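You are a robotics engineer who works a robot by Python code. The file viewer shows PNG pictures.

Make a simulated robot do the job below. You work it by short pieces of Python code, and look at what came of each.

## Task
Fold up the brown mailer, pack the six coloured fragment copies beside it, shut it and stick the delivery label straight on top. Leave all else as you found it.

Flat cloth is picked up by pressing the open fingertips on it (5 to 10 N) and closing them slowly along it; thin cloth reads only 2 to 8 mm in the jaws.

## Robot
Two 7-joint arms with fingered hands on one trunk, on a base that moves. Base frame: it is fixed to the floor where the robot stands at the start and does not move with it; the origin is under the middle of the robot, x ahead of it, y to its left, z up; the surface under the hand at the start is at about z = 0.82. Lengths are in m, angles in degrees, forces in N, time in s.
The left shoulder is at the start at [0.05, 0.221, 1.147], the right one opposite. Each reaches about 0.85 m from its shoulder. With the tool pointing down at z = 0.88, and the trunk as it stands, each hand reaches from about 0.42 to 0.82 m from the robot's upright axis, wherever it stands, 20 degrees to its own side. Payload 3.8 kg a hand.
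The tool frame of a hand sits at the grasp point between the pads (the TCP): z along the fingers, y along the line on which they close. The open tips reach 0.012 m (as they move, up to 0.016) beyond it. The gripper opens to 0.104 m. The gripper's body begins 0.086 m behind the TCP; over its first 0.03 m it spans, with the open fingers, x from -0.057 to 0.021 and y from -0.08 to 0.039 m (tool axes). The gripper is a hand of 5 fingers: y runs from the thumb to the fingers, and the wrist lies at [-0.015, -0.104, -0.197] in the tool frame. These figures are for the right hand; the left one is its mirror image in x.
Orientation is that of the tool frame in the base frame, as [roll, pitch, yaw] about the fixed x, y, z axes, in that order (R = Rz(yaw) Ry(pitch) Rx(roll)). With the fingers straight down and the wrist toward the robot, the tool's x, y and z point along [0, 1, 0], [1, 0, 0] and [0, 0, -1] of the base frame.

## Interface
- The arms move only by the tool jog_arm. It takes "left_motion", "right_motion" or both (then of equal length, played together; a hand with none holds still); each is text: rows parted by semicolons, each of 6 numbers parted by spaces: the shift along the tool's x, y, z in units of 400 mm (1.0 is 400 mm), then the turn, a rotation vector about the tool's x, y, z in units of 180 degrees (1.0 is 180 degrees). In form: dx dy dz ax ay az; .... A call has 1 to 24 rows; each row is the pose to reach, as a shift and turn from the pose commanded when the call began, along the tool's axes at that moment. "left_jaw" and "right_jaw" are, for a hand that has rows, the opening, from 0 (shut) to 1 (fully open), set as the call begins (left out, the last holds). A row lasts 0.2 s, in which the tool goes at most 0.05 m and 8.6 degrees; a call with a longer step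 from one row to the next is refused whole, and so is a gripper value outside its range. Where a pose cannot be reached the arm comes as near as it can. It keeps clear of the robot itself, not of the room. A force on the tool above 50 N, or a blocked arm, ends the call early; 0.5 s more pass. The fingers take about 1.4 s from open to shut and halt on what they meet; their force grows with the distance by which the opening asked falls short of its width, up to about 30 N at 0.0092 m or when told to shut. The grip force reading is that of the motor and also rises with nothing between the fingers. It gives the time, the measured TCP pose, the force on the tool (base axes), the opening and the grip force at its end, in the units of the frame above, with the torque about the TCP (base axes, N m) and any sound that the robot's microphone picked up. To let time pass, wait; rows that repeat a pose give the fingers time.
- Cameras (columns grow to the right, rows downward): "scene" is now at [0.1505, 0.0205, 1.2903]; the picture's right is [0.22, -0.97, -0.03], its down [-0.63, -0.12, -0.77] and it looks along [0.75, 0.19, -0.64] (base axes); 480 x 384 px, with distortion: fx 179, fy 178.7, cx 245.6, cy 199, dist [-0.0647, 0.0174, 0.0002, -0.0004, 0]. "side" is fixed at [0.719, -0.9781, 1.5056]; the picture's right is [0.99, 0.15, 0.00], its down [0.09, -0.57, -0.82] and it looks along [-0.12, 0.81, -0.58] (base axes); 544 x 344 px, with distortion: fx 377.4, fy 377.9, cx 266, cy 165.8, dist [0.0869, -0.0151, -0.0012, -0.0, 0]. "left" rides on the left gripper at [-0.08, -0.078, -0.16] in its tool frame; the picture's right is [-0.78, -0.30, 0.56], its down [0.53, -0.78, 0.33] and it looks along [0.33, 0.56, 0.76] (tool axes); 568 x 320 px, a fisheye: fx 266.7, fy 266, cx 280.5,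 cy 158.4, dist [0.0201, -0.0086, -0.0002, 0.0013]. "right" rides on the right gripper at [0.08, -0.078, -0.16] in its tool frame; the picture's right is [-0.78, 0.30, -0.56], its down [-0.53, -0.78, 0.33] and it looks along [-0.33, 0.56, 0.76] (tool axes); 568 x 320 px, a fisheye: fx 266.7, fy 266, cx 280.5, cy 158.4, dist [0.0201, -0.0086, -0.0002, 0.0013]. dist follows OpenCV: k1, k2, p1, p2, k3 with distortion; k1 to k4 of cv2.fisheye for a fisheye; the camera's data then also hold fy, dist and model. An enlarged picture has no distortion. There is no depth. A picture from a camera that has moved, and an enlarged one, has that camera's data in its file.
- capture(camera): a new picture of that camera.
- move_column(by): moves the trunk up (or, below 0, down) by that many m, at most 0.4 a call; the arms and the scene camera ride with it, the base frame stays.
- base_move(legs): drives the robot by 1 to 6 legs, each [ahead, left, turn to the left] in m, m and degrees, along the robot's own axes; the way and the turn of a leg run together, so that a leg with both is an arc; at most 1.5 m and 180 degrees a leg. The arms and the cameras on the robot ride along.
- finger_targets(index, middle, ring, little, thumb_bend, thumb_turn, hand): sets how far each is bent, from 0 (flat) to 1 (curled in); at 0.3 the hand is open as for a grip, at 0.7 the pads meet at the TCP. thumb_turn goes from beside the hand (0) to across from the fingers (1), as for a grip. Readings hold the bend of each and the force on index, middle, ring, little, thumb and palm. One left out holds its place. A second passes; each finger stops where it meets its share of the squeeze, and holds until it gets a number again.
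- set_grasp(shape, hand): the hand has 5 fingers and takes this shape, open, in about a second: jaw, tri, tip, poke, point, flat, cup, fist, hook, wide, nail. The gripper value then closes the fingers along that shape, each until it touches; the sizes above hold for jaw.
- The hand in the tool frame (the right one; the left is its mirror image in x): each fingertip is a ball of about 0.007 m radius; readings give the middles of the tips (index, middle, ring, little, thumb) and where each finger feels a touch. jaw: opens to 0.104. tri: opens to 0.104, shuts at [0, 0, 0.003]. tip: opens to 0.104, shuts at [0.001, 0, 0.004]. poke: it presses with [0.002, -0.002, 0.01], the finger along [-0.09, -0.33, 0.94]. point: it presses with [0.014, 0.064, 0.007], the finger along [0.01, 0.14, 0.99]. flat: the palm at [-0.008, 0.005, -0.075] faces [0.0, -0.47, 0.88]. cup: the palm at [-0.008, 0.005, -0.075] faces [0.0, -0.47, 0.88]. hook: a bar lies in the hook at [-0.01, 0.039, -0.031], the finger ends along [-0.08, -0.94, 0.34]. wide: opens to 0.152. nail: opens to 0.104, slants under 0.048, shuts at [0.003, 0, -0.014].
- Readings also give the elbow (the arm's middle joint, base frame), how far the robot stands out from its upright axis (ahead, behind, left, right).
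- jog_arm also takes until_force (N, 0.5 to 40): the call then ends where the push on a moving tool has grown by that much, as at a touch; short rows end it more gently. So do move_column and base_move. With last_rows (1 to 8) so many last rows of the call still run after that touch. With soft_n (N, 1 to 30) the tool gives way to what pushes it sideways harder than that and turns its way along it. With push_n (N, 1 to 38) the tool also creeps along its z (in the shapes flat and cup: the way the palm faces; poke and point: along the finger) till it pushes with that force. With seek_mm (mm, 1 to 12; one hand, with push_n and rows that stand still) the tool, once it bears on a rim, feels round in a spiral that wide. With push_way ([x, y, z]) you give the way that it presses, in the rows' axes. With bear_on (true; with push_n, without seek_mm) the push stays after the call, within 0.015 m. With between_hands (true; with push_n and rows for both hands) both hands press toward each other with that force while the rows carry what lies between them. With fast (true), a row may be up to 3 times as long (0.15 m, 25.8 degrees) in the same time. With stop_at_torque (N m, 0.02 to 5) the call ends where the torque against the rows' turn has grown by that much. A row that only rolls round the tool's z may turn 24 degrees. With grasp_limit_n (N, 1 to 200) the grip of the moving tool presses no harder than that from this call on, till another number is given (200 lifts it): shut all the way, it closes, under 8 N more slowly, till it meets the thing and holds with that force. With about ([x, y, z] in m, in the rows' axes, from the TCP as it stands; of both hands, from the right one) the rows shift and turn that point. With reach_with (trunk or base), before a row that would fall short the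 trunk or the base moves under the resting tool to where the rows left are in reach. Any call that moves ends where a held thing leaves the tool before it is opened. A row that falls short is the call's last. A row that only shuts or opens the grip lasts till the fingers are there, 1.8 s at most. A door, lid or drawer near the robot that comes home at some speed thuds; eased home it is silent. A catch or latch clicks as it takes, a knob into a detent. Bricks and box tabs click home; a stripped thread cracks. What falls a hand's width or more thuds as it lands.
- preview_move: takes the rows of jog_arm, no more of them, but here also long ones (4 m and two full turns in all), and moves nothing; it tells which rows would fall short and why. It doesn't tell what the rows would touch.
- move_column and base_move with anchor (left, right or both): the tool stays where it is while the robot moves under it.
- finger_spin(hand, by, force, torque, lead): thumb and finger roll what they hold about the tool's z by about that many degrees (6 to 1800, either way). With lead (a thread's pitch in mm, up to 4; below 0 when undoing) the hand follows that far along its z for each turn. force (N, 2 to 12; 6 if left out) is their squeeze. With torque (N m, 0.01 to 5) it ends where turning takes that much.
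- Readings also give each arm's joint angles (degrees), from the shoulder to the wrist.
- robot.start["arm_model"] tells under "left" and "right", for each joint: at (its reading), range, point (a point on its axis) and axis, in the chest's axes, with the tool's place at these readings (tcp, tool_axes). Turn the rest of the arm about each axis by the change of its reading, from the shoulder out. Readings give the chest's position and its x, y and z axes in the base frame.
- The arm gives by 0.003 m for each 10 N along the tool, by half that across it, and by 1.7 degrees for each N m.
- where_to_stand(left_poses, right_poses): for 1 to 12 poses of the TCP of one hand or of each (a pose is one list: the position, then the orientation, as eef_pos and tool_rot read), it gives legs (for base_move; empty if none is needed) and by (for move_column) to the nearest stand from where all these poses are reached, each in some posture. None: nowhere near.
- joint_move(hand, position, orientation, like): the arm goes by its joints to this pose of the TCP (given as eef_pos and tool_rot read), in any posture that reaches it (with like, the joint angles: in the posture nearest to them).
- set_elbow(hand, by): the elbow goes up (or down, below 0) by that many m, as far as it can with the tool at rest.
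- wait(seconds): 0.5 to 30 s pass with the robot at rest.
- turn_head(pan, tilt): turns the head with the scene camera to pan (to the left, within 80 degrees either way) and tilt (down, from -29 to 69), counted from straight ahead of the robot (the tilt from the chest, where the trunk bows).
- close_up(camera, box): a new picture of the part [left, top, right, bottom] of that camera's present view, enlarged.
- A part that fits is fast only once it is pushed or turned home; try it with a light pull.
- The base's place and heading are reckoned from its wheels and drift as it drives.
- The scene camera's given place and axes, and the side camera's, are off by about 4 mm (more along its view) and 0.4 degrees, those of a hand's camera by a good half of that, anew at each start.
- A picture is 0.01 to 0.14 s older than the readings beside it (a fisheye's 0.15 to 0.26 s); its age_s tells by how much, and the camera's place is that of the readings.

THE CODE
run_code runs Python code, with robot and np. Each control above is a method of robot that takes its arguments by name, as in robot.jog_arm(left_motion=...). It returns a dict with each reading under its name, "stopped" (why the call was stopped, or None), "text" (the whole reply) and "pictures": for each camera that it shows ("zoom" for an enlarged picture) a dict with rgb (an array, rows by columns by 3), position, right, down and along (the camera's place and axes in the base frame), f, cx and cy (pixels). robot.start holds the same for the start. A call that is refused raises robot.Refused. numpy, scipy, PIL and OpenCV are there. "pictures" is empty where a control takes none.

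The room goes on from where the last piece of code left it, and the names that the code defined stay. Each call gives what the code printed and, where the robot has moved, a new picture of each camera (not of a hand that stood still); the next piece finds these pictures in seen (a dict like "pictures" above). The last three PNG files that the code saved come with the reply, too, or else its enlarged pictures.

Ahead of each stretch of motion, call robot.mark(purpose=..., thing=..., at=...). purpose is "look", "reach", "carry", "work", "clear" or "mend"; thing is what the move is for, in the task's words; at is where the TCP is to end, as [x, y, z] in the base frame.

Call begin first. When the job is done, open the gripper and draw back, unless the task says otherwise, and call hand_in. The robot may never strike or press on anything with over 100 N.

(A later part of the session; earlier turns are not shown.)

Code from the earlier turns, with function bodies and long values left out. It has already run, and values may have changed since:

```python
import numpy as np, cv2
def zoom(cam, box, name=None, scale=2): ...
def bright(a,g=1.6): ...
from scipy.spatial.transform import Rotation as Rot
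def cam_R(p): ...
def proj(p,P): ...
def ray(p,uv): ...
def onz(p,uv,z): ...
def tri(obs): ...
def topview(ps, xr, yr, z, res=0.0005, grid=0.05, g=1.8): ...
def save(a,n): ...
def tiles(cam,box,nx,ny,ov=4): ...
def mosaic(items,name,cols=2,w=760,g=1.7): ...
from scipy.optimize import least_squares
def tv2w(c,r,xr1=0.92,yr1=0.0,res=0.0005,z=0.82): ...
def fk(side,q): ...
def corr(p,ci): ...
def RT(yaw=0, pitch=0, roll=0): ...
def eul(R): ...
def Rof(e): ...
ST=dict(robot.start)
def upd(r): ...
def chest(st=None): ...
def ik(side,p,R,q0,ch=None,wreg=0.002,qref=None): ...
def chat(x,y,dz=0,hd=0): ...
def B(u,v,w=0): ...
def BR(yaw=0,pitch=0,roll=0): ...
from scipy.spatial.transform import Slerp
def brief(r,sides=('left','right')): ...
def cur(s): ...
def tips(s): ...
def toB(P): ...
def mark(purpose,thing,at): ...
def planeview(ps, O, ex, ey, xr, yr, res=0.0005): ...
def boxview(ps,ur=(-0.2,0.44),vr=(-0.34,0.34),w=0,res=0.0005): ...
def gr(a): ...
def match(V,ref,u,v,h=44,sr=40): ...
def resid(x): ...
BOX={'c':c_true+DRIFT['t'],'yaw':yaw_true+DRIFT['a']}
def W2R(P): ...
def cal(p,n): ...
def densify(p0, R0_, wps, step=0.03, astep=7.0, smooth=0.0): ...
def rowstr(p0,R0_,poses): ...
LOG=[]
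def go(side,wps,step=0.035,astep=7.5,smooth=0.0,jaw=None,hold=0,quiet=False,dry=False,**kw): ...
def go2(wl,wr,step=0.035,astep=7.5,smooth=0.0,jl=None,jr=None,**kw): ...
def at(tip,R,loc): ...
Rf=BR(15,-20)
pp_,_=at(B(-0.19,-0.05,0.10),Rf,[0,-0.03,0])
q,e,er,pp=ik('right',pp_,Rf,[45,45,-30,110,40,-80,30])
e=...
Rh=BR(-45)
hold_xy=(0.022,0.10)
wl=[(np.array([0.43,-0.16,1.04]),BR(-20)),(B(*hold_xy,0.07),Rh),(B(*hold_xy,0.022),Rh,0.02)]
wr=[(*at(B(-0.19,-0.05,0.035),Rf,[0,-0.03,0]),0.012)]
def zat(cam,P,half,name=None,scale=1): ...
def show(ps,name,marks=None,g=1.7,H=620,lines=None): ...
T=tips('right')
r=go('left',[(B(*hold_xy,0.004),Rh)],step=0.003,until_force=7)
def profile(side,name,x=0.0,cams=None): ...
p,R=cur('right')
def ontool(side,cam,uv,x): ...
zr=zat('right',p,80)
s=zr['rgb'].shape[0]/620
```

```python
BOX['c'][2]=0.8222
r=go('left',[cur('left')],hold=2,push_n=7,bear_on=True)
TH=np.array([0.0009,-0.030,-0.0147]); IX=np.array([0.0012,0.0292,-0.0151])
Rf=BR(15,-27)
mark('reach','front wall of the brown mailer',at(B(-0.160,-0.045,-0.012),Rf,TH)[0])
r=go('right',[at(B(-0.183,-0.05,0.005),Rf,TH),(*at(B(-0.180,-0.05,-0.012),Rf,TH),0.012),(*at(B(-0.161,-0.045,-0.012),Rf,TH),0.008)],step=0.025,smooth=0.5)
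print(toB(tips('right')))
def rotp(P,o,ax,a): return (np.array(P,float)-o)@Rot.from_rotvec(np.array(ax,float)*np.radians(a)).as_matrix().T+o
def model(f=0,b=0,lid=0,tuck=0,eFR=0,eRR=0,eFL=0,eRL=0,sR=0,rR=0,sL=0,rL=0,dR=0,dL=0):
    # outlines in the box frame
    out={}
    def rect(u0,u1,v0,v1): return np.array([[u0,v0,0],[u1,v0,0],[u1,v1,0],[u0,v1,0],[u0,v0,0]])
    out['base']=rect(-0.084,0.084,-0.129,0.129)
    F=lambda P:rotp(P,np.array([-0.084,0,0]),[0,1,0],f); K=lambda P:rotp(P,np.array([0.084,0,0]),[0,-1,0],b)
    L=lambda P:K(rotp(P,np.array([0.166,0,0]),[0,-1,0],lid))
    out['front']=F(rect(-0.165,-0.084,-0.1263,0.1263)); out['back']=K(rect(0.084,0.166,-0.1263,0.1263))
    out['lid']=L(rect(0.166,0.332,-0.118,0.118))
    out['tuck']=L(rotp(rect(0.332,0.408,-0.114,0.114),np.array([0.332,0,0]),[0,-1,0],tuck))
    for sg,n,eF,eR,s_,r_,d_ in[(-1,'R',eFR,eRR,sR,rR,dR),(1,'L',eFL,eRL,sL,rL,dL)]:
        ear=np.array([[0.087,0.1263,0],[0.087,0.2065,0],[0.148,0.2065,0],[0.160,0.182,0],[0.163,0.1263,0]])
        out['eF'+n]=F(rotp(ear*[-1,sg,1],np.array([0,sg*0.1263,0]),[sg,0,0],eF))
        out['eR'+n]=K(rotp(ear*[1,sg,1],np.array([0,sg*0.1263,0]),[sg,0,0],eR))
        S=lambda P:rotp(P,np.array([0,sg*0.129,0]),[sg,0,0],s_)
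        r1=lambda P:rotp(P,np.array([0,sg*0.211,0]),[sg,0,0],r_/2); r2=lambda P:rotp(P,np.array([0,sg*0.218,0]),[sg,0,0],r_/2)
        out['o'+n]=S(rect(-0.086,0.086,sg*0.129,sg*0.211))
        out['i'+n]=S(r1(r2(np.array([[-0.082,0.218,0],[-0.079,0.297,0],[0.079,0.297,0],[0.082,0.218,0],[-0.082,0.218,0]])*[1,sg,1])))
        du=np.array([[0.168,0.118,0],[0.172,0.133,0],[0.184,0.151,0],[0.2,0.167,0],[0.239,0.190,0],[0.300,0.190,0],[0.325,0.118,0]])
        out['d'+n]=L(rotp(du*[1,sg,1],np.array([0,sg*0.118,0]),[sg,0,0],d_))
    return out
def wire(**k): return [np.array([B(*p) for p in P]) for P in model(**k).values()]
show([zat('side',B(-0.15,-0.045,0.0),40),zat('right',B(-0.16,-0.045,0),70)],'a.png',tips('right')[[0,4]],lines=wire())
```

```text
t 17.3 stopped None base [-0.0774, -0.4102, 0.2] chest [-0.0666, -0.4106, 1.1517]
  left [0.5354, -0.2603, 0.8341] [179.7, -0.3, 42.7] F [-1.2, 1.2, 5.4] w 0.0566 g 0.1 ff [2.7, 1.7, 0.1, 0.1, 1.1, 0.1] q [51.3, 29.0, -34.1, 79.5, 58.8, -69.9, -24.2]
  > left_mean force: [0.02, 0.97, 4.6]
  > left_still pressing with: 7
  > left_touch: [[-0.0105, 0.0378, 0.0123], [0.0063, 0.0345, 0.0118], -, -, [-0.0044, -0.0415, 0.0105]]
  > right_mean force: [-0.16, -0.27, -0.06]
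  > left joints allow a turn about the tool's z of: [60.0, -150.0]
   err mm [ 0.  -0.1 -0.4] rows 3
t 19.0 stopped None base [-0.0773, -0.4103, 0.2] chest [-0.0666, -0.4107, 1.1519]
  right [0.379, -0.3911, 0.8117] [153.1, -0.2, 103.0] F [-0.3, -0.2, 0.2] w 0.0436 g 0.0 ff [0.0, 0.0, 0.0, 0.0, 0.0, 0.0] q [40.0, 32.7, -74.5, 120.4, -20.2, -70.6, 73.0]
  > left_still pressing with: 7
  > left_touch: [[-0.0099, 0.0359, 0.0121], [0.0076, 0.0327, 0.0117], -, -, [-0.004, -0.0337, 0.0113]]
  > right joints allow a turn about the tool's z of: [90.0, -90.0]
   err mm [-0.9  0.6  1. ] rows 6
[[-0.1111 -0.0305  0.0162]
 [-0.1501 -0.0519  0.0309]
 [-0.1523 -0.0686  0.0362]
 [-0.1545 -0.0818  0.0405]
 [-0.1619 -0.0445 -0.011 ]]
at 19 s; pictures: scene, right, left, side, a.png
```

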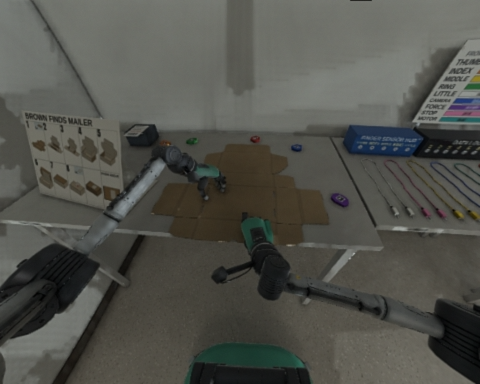

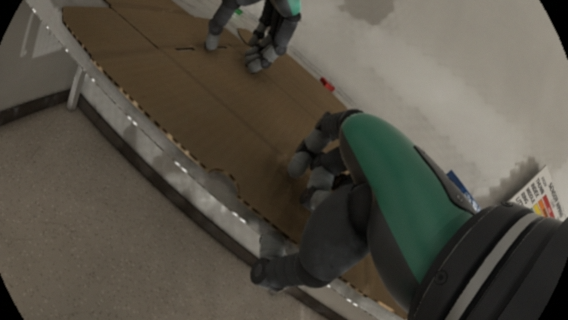

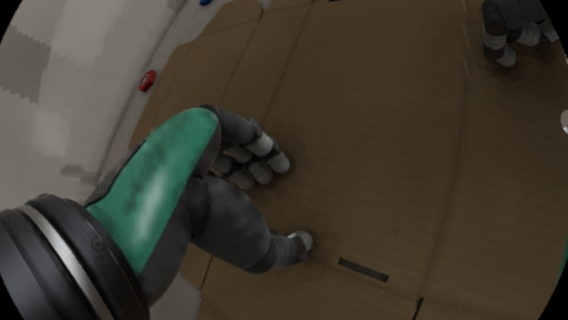

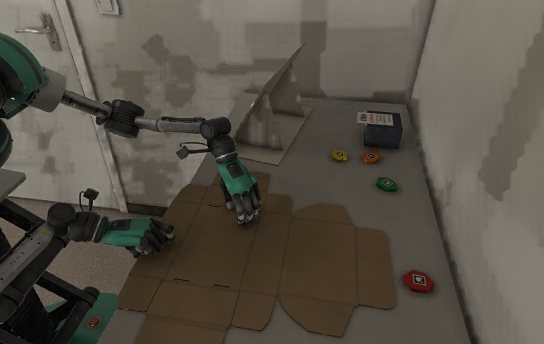

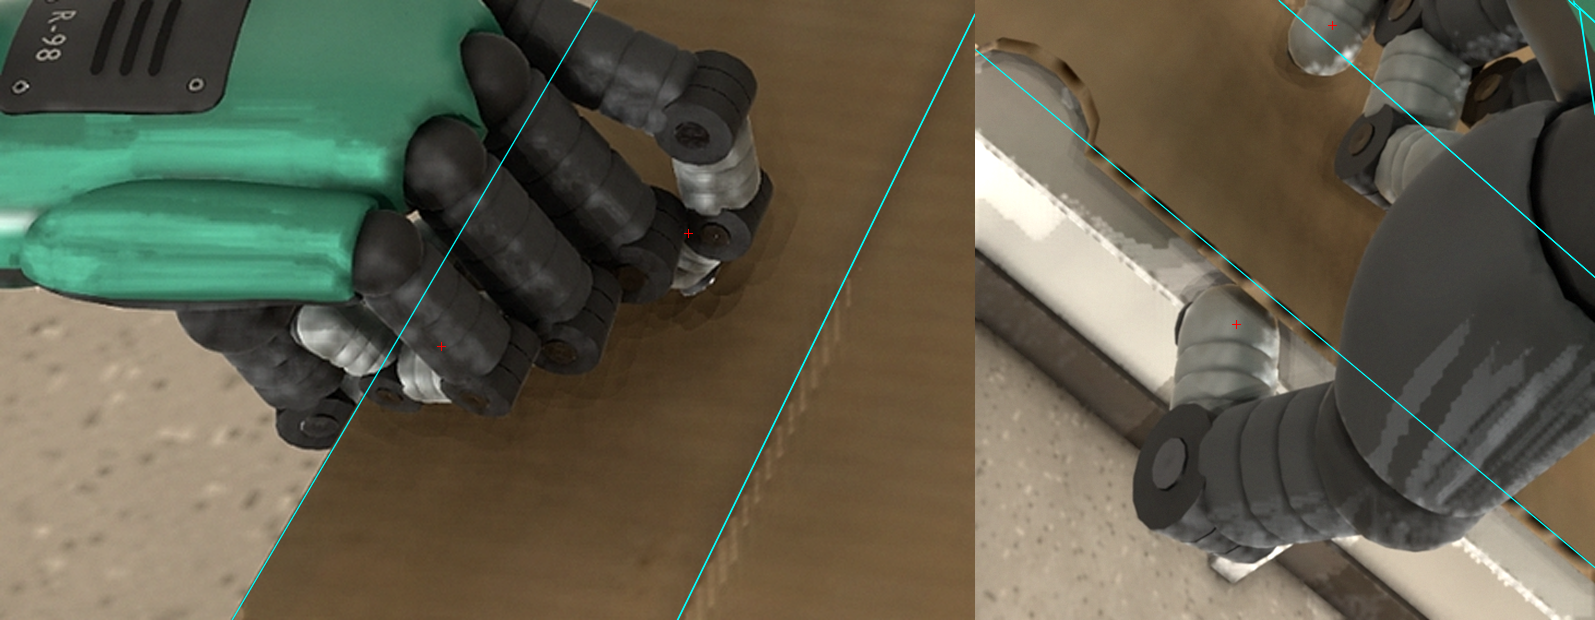

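```python
def arcF(th,r,n=0.009,v=-0.045):
    t=np.radians(th); return B(-0.084-r*np.cos(t)-n*np.sin(t),v,r*np.sin(t)-n*np.cos(t))
wps=[(*at(B(-0.1585,-0.045,-0.006),Rf,TH),0.006)]
for th in range(10,111,10):
    R=BR(15,-27+17*min(1,th/90)); wps.append(at(arcF(th,np.interp(th,[0,10,50],[0.074,0.072,0.066])),R,TH))
mark('work','front wall of the brown mailer',wps[-1][0])
r=go('right',wps,step=0.011)
print(toB(tips('right'))[[0,4]]); print(ST['left_eef_pos'],ST['left_fingertips'],ST['left_finger forces'])
show([zat('side',B(-0.05,0,0.03),110)],'a.png',tips('right')[[0,4]],lines=wire(f=110),H=900)
```

```text
t 21.9 stopped None base [-0.0773, -0.4103, 0.2] chest [-0.0668, -0.4111, 1.1522]
  right [0.4673, -0.3974, 0.877] [169.8, 0.0, 103.1] F [-4.5, -3.8, -1.9] w 0.0438 g 0.0 ff [0.0, 0.0, 0.0, 0.1, 5.4, 0.0] q [55.8, 23.9, -60.2, 106.2, 17.4, -77.7, 51.8]
  > left_still pressing with: 7
  > left_touch: [[-0.0077, 0.0389, 0.0108], -, -, -, [-0.0025, -0.0389, 0.0114]]
  > right_touch: [-, -, -, -, [0.0001, -0.0241, -0.018]]
  > right joints allow a turn about the tool's z of: [60.0, -200.0]
   err mm [-2.3 -2.  -1. ] rows 12
[[-0.0161 -0.0316  0.0748]
 [-0.071  -0.0478  0.0642]]
[0.5359, -0.2597, 0.8451] [[-0.0046, 0.0361, 0.0039], [0.0113, 0.0349, 0.0042], [0.0267, 0.0381, -0.0001], [0.0424, 0.0379, -0.0121], [0.0017, -0.0353, 0.0016]] [4.9, 0.0, 0.0, 0.0, 2.7, 0.1]
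at 22 s; pictures: scene, right, left, side, a.png
```

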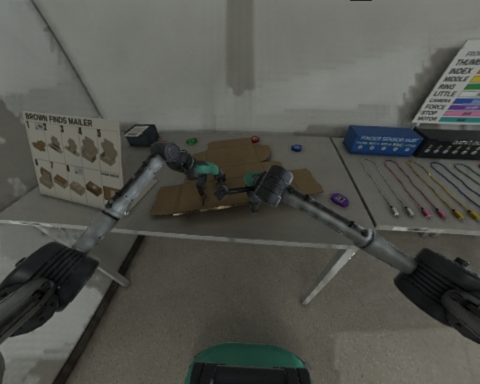

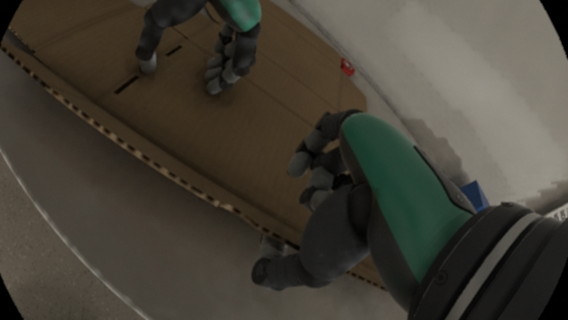

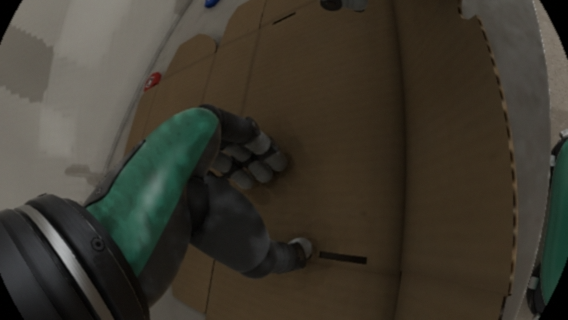

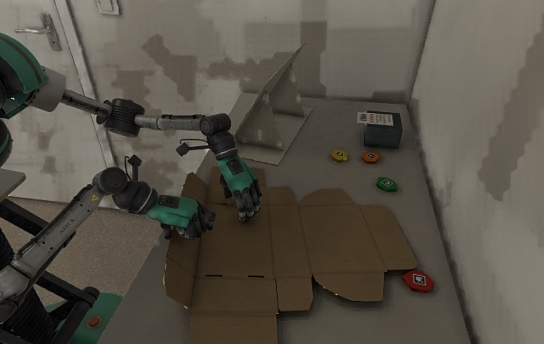

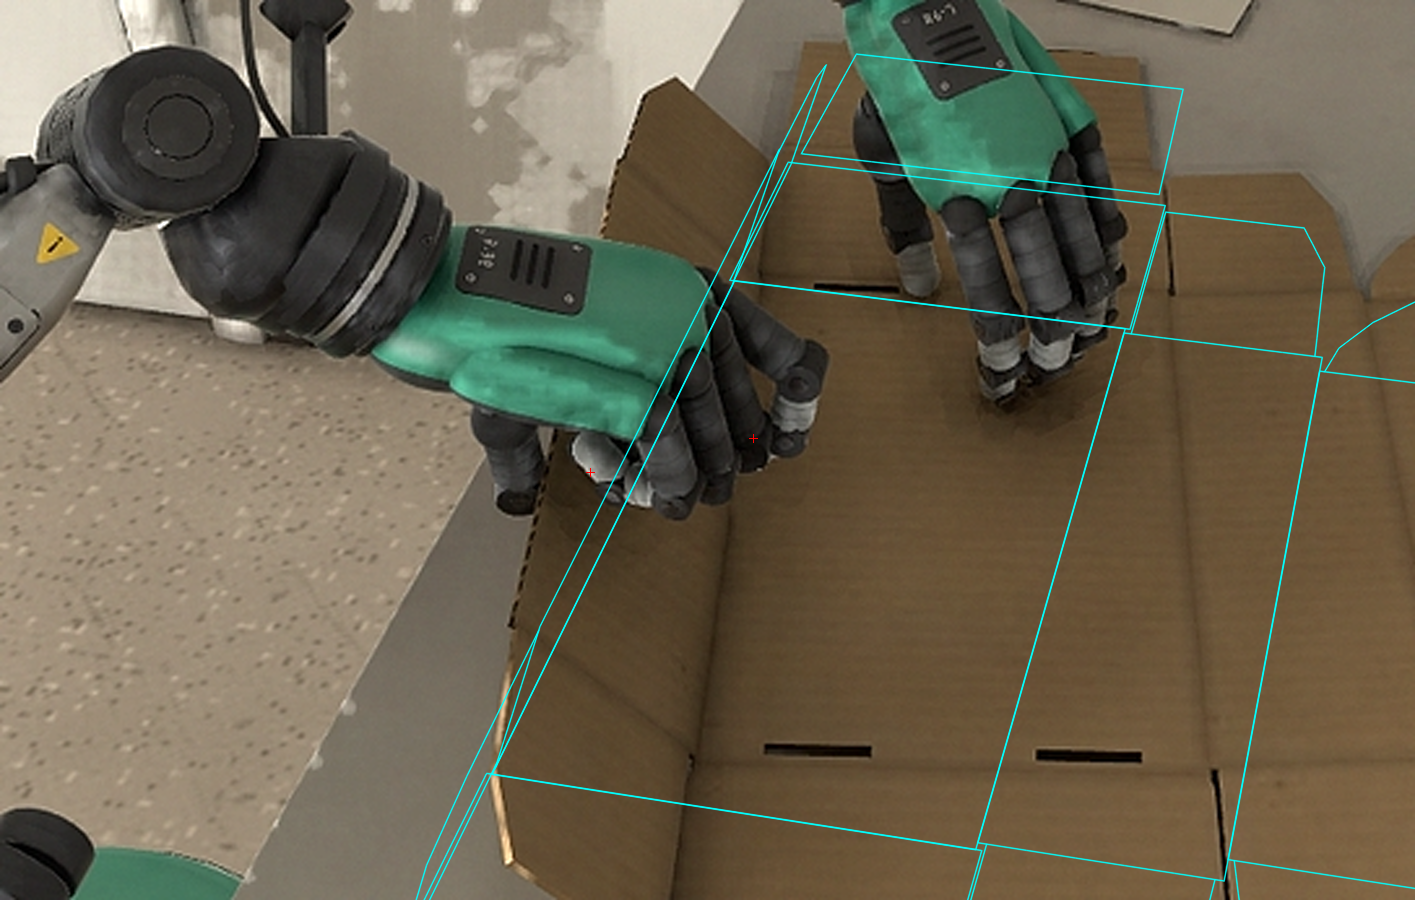

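```python
pa=cal(zoom('side',[140,150,450,344]),'side'); pb=cal(zoom('scene',[140,120,360,250]),'scene')
show([pa],'a.png',H=900); show([pb],'b.png',H=1000,g=2.2)
print(pa['rgb'].shape,pb['rgb'].shape)
show([zat('side',B(0.42,-0.06,0.0),45)],'c.png',H=700)
print(ST['left_wrist_force'],ST['left_wrist_torque'],ST['right_wrist_torque'])
```

```text
(346, 544, 3) (384, 480, 3)
[3.3, 2.2, 6.7] [-0.04, -0.08, 0.02] [0.08, -0.09, 0.1]
at 22 s; pictures: a.png, b.png, c.png
```

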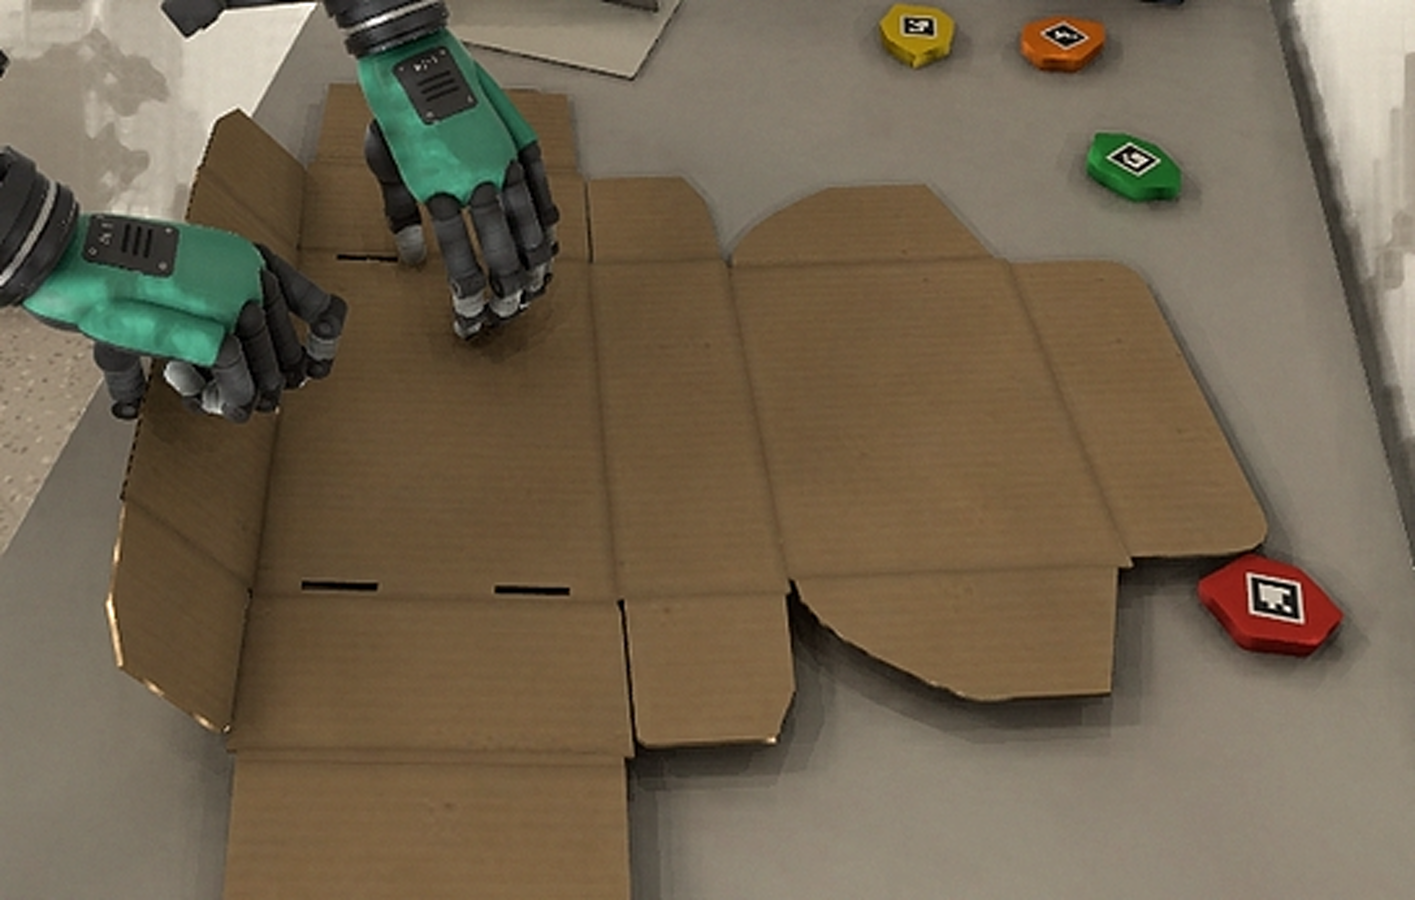

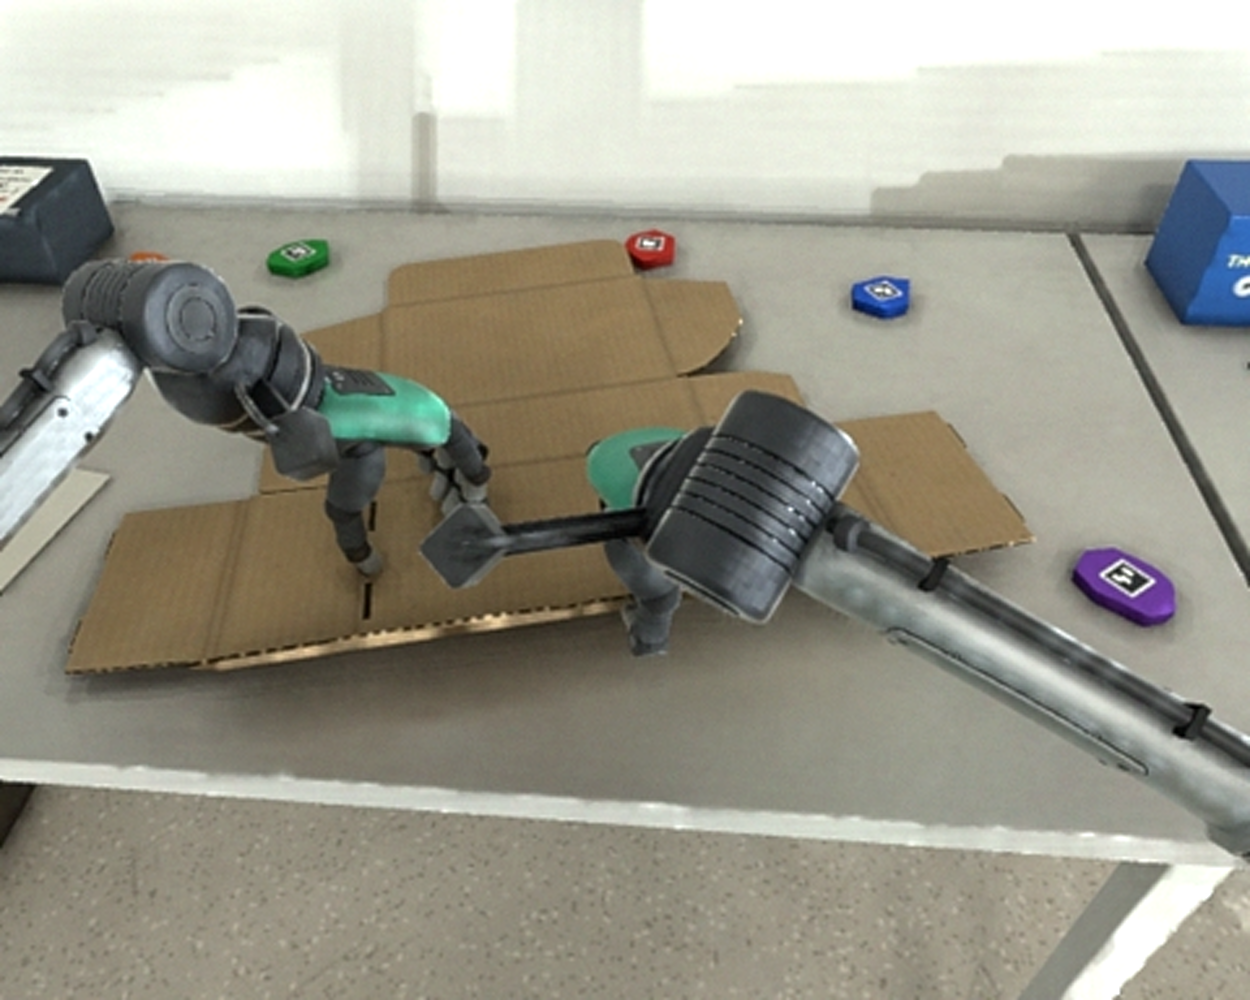

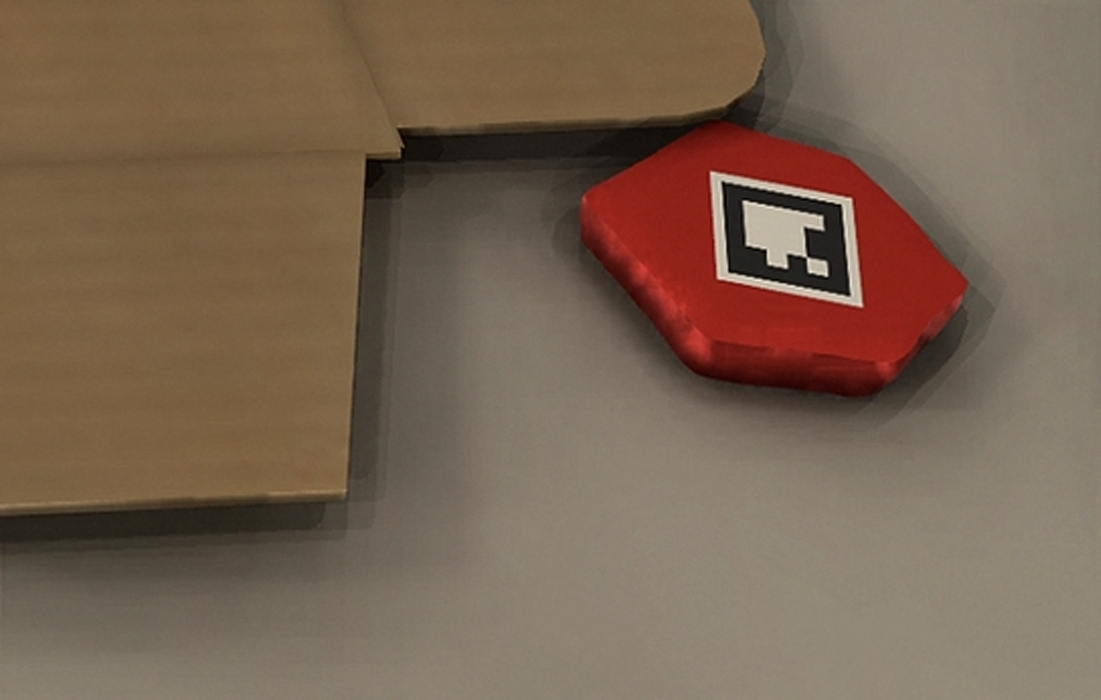

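```python
ANG=dict(f=0,b=0,lid=0,tuck=0,eFR=0,eRR=0,eFL=0,eRL=0,sR=0,rR=0,sL=0,rL=0,dR=0,dL=0)
def fold(panel,P,A):
    P=np.atleast_2d(np.array(P,float))
    if P.shape[1]==2: P=np.c_[P,np.zeros(len(P))]
    F=lambda P:rotp(P,np.array([-0.084,0,0]),[0,1,0],A['f']); K=lambda P:rotp(P,np.array([0.084,0,0]),[0,-1,0],A['b'])
    L=lambda P:K(rotp(P,np.array([0.166,0,0]),[0,-1,0],A['lid']))
    if panel=='base': return P
    if panel=='front': return F(P)
    if panel=='back': return K(P)
    if panel=='lid': return L(P)
    if panel=='tuck': return L(rotp(P,np.array([0.332,0,0]),[0,-1,0],A['tuck']))
    n=panel[-1]; sg=1 if n=='L' else -1
    X=lambda P,v,a:rotp(P,np.array([0,sg*v,0]),[sg,0,0],a)
    if panel[:2]=='eF': return F(X(P,0.1263,A[panel]))
    if panel[:2]=='eR': return K(X(P,0.1263,A[panel]))
    if panel[0]=='o': return X(P,0.129,A['s'+n])
    if panel[0]=='i': return X(X(X(P,0.218,A['r'+n]/2),0.211,A['r'+n]/2),0.129,A['s'+n])
    if panel[0]=='d': return L(X(P,0.118,A['d'+n]))
FLAT=model()
def BRm(bx=None):
    bx=bx or BOX
    return Rot.from_euler('xyz',[bx.get('roll',0),bx.get('pitch',0),bx['yaw']],degrees=True)
def B(u,v,w=0): return BOX['c']+BRm().apply([u,v,w])
def toB(P): return BRm().inv().apply(np.array(P)-BOX['c'])
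def PW(panel,P,A=None,bx=None):
    bx=bx or BOX; return bx['c']+BRm(bx).apply(fold(panel,P,A or ANG))
def wire(only=None,**k):
    A=dict(ANG); A.update(k); return [PW(n,P,A) for n,P in FLAT.items() if only is None or n in only]
def px(p,H,uv): s=H/p['rgb'].shape[0]; return (np.array(uv,float)+.5)/s-.5
def fit(ob,free,commit=True):
    # ob: (cam, uv, panel, flat point)
    def unpack(x):
        bx=dict(BOX); bx['c']=BOX['c'].copy(); A=dict(ANG)
        for n,val in zip(free,x):
            if n in 'xyz' : bx['c']['xyz'.index(n)]+=val/1000
            elif n in('yaw','pitch','roll'): bx[n]=bx.get(n,0)+val
            else: A[n]+=val
        return bx,A
    def f(x):
        bx,A=unpack(x); o=[]
        for p,uv,pn,P in ob:
            o+=list(np.cross(PW(pn,P,A,bx)[0]-p['position'],ray(p,uv)[0])*1000)
        return np.r_[o,np.array(x)*0.003]
    s=least_squares(f,np.zeros(len(free))); bx,A=unpack(s.x)
    print('fit',{k:(np.round(v,4) if k=='c' else round(float(v),2)) for k,v in bx.items()},{k:round(float(A[k]),1) for k in free if k in A},'res',np.round(np.linalg.norm(s.fun[:3*len(ob)].reshape(-1,3),axis=1),1))
    if commit: BOX.update(bx); ANG.update(A)
BOX0=dict(BOX); BOX0['c']=BOX['c'].copy()
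a=lambda *uv:(pa,px(pa,900,uv)); b=lambda *uv:(pb,px(pb,1000,uv))
ANG['f']=50
fit([(*a(339,585),'base',(-0.045,-0.1228)),(*a(532,591),'base',(0.045,-0.1228)),(*a(1110,692),'dR',(0.300,-0.190)),(*a(1131,567),'lid',(0.332,-0.118)),(*a(927,185),'dL',(0.300,0.190)),
(*a(330,84),'iL',(-0.079,0.297)),(*a(568,95),'iL',(0.079,0.297)),(*a(238,110),'eFL',(-0.148,0.2065)),(*a(121,664),'eFR',(-0.148,-0.2065)),(*a(778,738),'eRR',(0.148,-0.2065)),
(*b(67,670),'iL',(-0.079,0.297)),(*b(125,514),'iL',(0.079,0.297)),(*b(934,411),'iR',(0.079,-0.297)),(*b(1033,539),'iR',(-0.079,-0.297)),(*b(367,602),'base',(-0.045,0.1228)),(*b(727,282),'dR',(0.3,-0.19)),(*b(791,374),'eRR',(0.148,-0.2065))],
['x','y','z','yaw','pitch','roll','f','b','lid','sL','sR'])
print('left tips',toB(tips('left'))); print('right tips',toB(tips('right'))[[0,4]])
for n,P in [('iL',(-0.079,0.297)),('iL',(0.079,0.297)),('dL',(0.3,0.19)),('tuck',(0.408,0.1)),('tuck',(0.408,-0.1)),('iR',(0.079,-0.297)),('dR',(0.3,-0.19)),('base',(-0.084,0.129)),('base',(-0.084,-0.129))]: print(n,P,PW(n,P))
```

```text
fit {'c': array([ 0.5545, -0.3489,  0.8344]), 'yaw': 10.72, 'pitch': 5.29, 'roll': -2.76} {'f': 45.6, 'b': 7.3, 'lid': -2.6, 'sL': 2.8, 'sR': 0.2} res [1.2 0.7 0.7 1.2 1.7 0.6 0.3 1.3 1.  1.  1.7 0.5 0.4 0.8 0.4 1.2 0.2]
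left tips [[ 0.0129  0.0577  0.011 ]
 [ 0.0257  0.0671  0.0125]
 [ 0.0399  0.0723  0.0185]
 [ 0.0518  0.0802  0.0322]
 [-0.0198  0.1214  0.0129]]
right tips [[-0.0742 -0.0318  0.0546]
 [-0.1301 -0.0346  0.0386]]
iL (-0.079, 0.297) [[ 0.4215 -0.072   0.8356]]
iL (0.079, 0.297) [[ 0.5761 -0.0427  0.8211]]
dL (0.3, 0.19) [[ 0.8126 -0.1059  0.8189]]
tuck (0.408, 0.1) [[ 0.9357 -0.1737  0.8219]]
tuck (0.408, -0.1) [[ 0.9738 -0.3698  0.8315]]
iR (0.079, -0.297) [[ 0.6883 -0.6255  0.842 ]]
dR (0.3, -0.19) [[ 0.8848 -0.4785  0.8371]]
base (-0.084, 0.129) [[ 0.4478 -0.238   0.836 ]]
base (-0.084, -0.129) [[ 0.4969 -0.491   0.8483]]
at 22 s; pictures: none, as the robot has not moved
```

```python
BOX.update(pitch=0,roll=0); BOX['c']=np.array([0.5535,-0.349,0.8222]); ANG.update(b=0,lid=0,sL=0,sR=0)
Rf=BR(5,-25)
w=at(arcF(16,0.068,0.010,-0.04),Rf,TH)
mark('mend','lay the brown mailer flat again',w[0])
r=go('right',[w],step=0.01)
print(ST['left_eef_pos'],ST['left_finger forces'])
pa=cal(zoom('side',[140,150,450,344]),'side')
show([pa],'a.png',H=900,lines=wire(f=20))
```

```text
t 23.8 stopped None base [-0.0774, -0.4102, 0.2] chest [-0.0663, -0.4104, 1.1513]
  right [0.4456, -0.4066, 0.8328] [154.9, 0.0, 105.2] F [-0.2, -0.7, -0.3] w 0.0437 g 0.0 ff [0.0, 0.1, 0.0, 0.0, 0.1, 0.1] q [44.6, 32.6, -66.1, 113.9, -6.5, -62.6, 63.6]
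  > left_still pressing with: 7
  > left_touch: [[-0.0102, 0.0364, 0.0118], [0.0069, 0.0352, 0.0118], -, -, -]
  > right joints allow a turn about the tool's z of: [100.0, -70.0]
   err mm [1.7 1.8 2.1] rows 6
[0.5351, -0.2601, 0.8329] [2.4, 0.8, 0.1, 0.0, 0.1, 0.0]
at 24 s; pictures: scene, right, left, side, a.png
```

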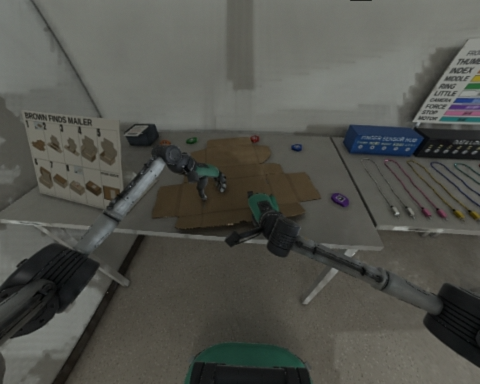

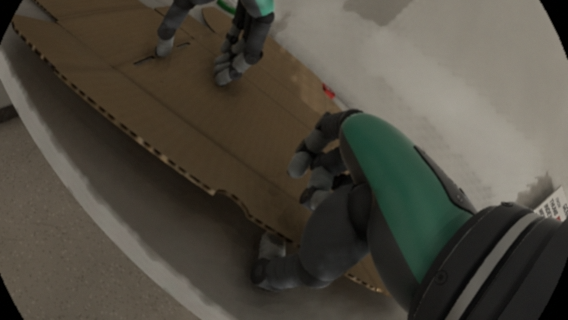

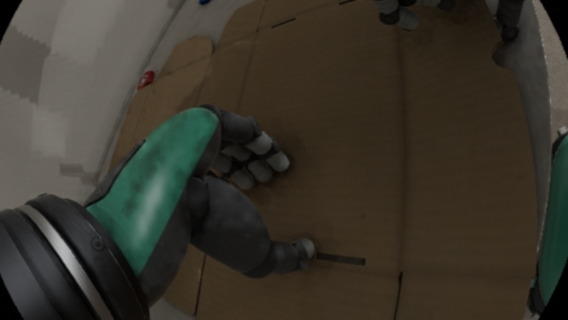

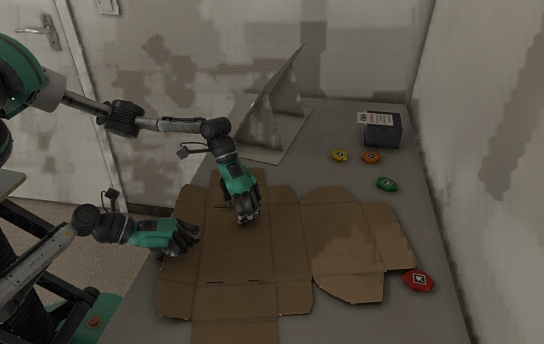

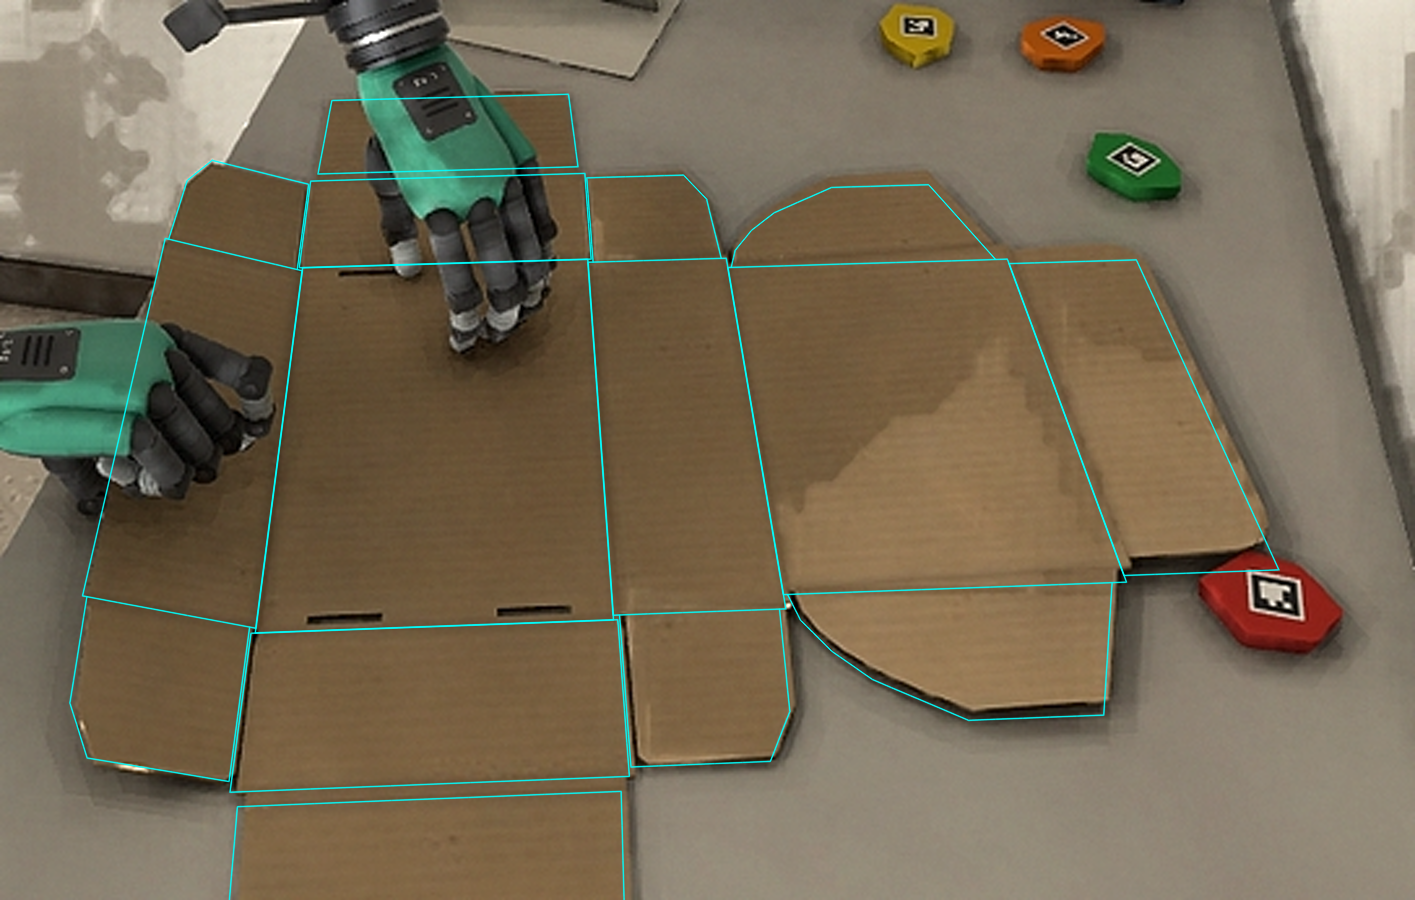

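```python
ANG['f']=20
Rh=BR(-90); hp=B(0.005,0.075,0.017)
pl,Rl=cur('left')
mark('mend','hold the floor of the brown mailer',B(0.005,0.075,0.009))
r=go('left',[(pl+[0,0,0.012],Rl,0.012),(hp+[0,0,0.010],BR(-84)),(hp,Rh,0.01)],jaw=0.9,smooth=0.5)
r=go('left',[(B(0.005,0.075,0.002),Rh)],step=0.004,until_force=24)
print(toB(tips('left')))
```

```text
t 25.5 stopped None base [-0.0773, -0.4103, 0.2] chest [-0.0653, -0.4101, 1.1515]
  left [0.5458, -0.2761, 0.8378] [179.8, 0.5, 10.8] F [0.5, 0.2, 0.7] w 0.0932 g 0.2 ff [0.0, 0.0, 0.1, 0.0, 0.0, 0.0] q [64.3, 19.9, -35.9, 54.1, 74.1, -82.4, -64.4]
  > left joints allow a turn about the tool's z of: [20.0, -180.0]
   err mm [ 1.3 -1.7 -1.4] rows 6
t 26.8 stopped None base [-0.0773, -0.4102, 0.2] chest [-0.0679, -0.4101, 1.1512]
  left [0.5435, -0.2743, 0.8338] [179.1, -0.7, 10.9] F [0.2, 2.1, 12.9] w 0.0917 g 0.1 ff [0.3, 10.9, 0.1, 0.0, 1.6, 0.0] q [62.8, 20.5, -35.5, 55.4, 74.1, -81.1, -65.1]
  > left_touch: [[-0.006, 0.0545, 0.0106], [0.0082, 0.057, 0.011], -, -, [0.0004, -0.0563, 0.0093]]
  > left joints allow a turn about the tool's z of: [20.0, -180.0]
   err mm [-1.   0.1  9.6] rows 4
[[-0.0011  0.0211  0.0084]
 [ 0.0153  0.0205  0.0092]
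 [ 0.0323  0.0206  0.0128]
 [ 0.0461  0.0242  0.029 ]
 [ 0.004   0.1302  0.0089]]
at 27 s; pictures: scene, left, side
```

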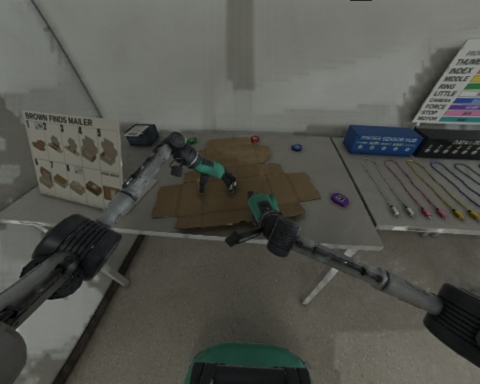

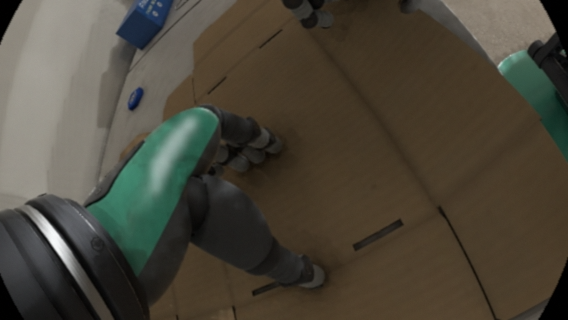

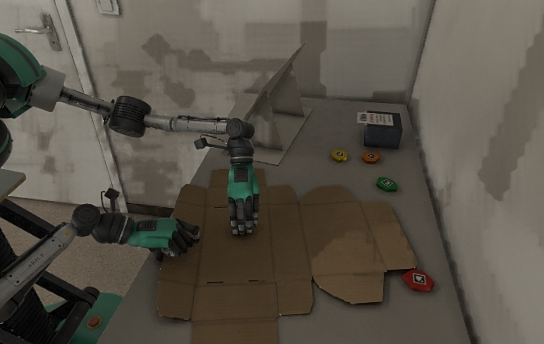

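```python
mark('work','hold the floor of the brown mailer',cur('left')[0])
r=go('left',[cur('left')],hold=2,push_n=26,bear_on=True)
def wF(th): return at(arcF(th,0.069,0.009,-0.04),BR(5,-25+15*min(1,max(0,th-20)/80)),TH)
wps=[wF(th) for th in range(22,71,8)]
mark('work','front wall of the brown mailer',wF(116)[0])
r=go('right',wps,step=0.011)
print(ST['left_eef_pos'],ST['left_wrist_force'],ST['left_finger forces'],ST['left_fingertips'])
pa=cal(zoom('side',[140,150,450,344]),'side')
show([pa],'a.png',H=800,lines=wire(f=70))
```

```text
t 27.6 stopped None base [-0.0774, -0.4102, 0.2] chest [-0.0686, -0.4109, 1.1517]
  left [0.5452, -0.2744, 0.8335] [178.4, -1.1, 10.9] F [-0.4, 1.7, 25.6] w 0.0948 g 0.0 ff [0.1, 18.8, 0.0, 0.1, 7.1, 0.0] q [62.7, 20.3, -35.2, 54.9, 74.4, -80.5, -65.8]
  > left_mean force: [0.15, 1.53, 20.76]
  > left_still pressing with: 26
  > left_touch: [-, [0.0068, 0.0545, 0.0114], -, -, [0.0003, -0.0566, 0.0078]]
  > right_mean force: [0.32, -0.03, -0.14]
  > left joints allow a turn about the tool's z of: [20.0, -180.0]
   err mm [ 1.7 -0.1 -0.3] rows 3
t 29.3 stopped None base [-0.0774, -0.4102, 0.2] chest [-0.0685, -0.4106, 1.1526]
  right [0.4786, -0.4013, 0.8769] [164.4, 0.1, 105.6] F [-2.9, -0.2, -4.4] w 0.0436 g 0.0 ff [0.0, 0.0, 0.1, 0.0, 4.1, 0.0] q [56.0, 27.3, -62.3, 106.7, 14.9, -69.8, 52.6]
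  > left_still pressing with: 26
  > left_touch: [-, [0.0068, 0.0561, 0.0124], -, -, [-0.0016, -0.06, 0.0089]]
  > right_touch: [-, -, -, -, [0.0007, -0.0243, -0.0158]]
  > right joints allow a turn about the tool's z of: [90.0, -200.0]
   err mm [-0.2  0.5 -1. ] rows 6
[0.5448, -0.2739, 0.8338] [-0.9, 2.1, 25.4] [0.0, 18.4, 0.0, 0.0, 7.0, 0.0] [[-0.0054, 0.0541, 0.004], [0.011, 0.0541, 0.0045], [0.0281, 0.0548, 0.0], [0.0421, 0.0515, -0.0161], [0.0008, -0.0555, 0.0034]]
at 29 s; pictures: scene, right, side, a.png
```

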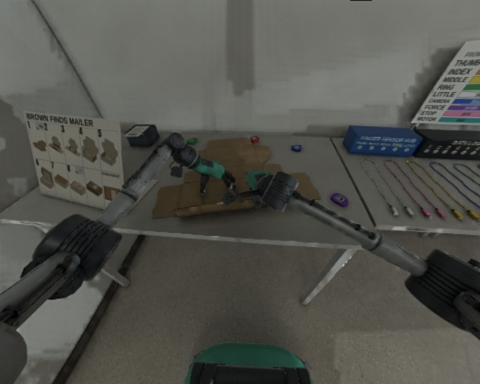

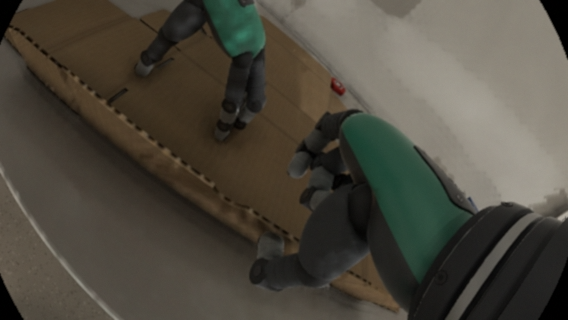

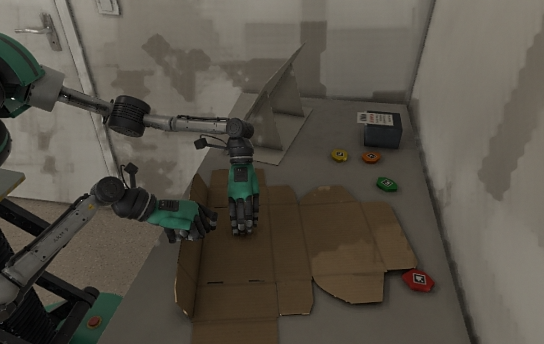

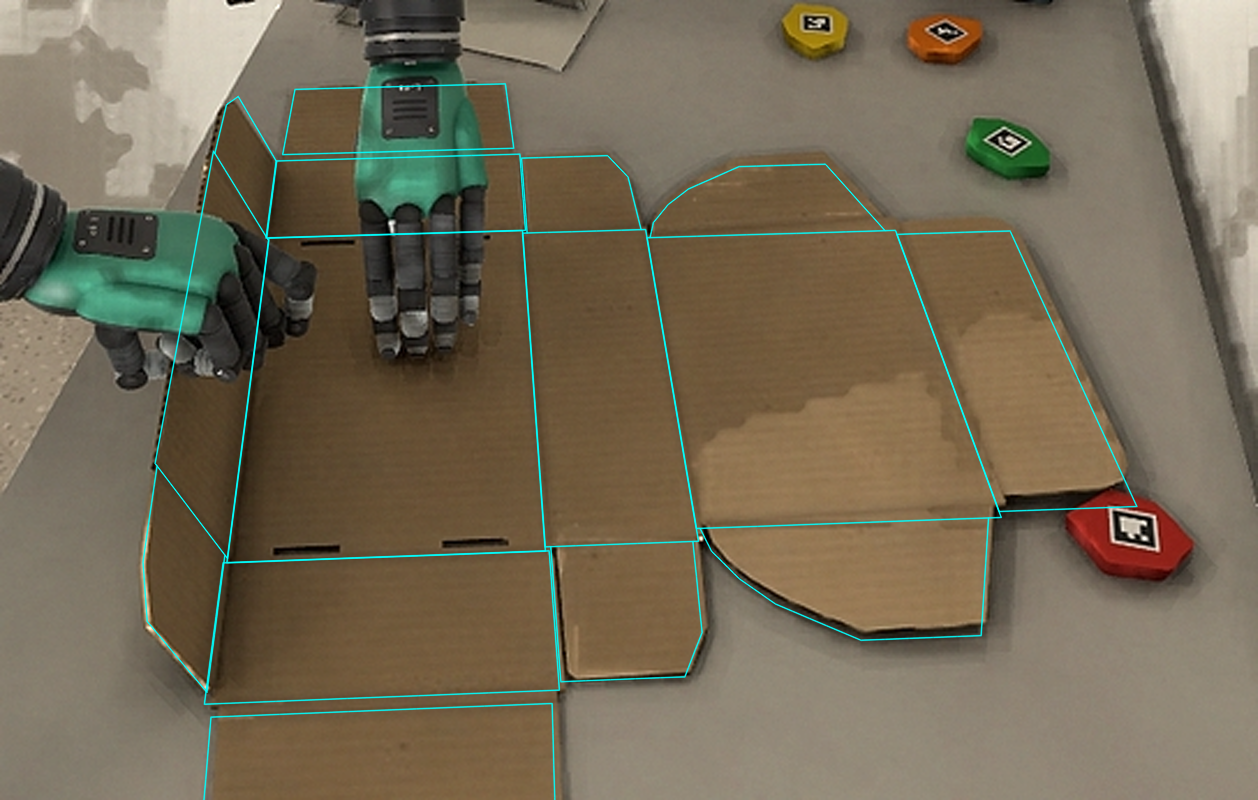

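```python
r=go('right',[wF(th) for th in range(78,119,8)],step=0.011)
pa=cal(zoom('side',[140,180,340,344]),'side')
show([pa],'a.png',H=800,lines=wire(f=118))
r=go('right',[wF(th) for th in (104,92,80)],step=0.014)
pa=cal(zoom('side',[140,180,340,344]),'side')
show([pa],'b.png',H=800,lines=wire(f=90))
```

```text
t 30.9 stopped None base [-0.0773, -0.4102, 0.2] chest [-0.0686, -0.4104, 1.1527]
  right [0.5347, -0.3893, 0.8802] [170.0, -0.2, 105.8] F [-3.2, -1.2, 0.2] w 0.0436 g 0.2 ff [0.0, 0.1, 0.1, 0.1, 3.2, 0.0] q [62.8, 18.7, -60.2, 89.2, 24.2, -68.3, 44.0]
  > left_still pressing with: 26
  > left_touch: [-, [0.008, 0.0558, 0.0114], -, -, [-0.0024, -0.0597, 0.0088]]
  > right_touch: [-, -, -, -, [-0.0028, -0.0233, -0.0066]]
  > right joints allow a turn about the tool's z of: [100.0, -100.0]
   err mm [1.1 2.2 2.1] rows 6
t 32.5 stopped None base [-0.0773, -0.4102, 0.2] chest [-0.0685, -0.4105, 1.1529]
  right [0.4885, -0.4022, 0.8796] [166.3, 0.1, 105.7] F [0.2, -0.2, -0.1] w 0.0439 g 0.0 ff [0.1, 0.1, 0.0, 0.0, 0.9, 0.0] q [57.7, 26.0, -61.6, 103.9, 18.2, -70.5, 50.5]
  > left_still pressing with: 26
  > left_touch: [-, [0.0069, 0.0552, 0.0122], -, -, [-0.0025, -0.0606, 0.009]]
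  > right_touch: [-, -, -, -, [0.0005, -0.0234, -0.0147]]
  > right joints allow a turn about the tool's z of: [80.0, -160.0]
   err mm [-1.1 -2.4 -1.8] rows 4
at 33 s; pictures: scene, right, side, a.png, b.png
```

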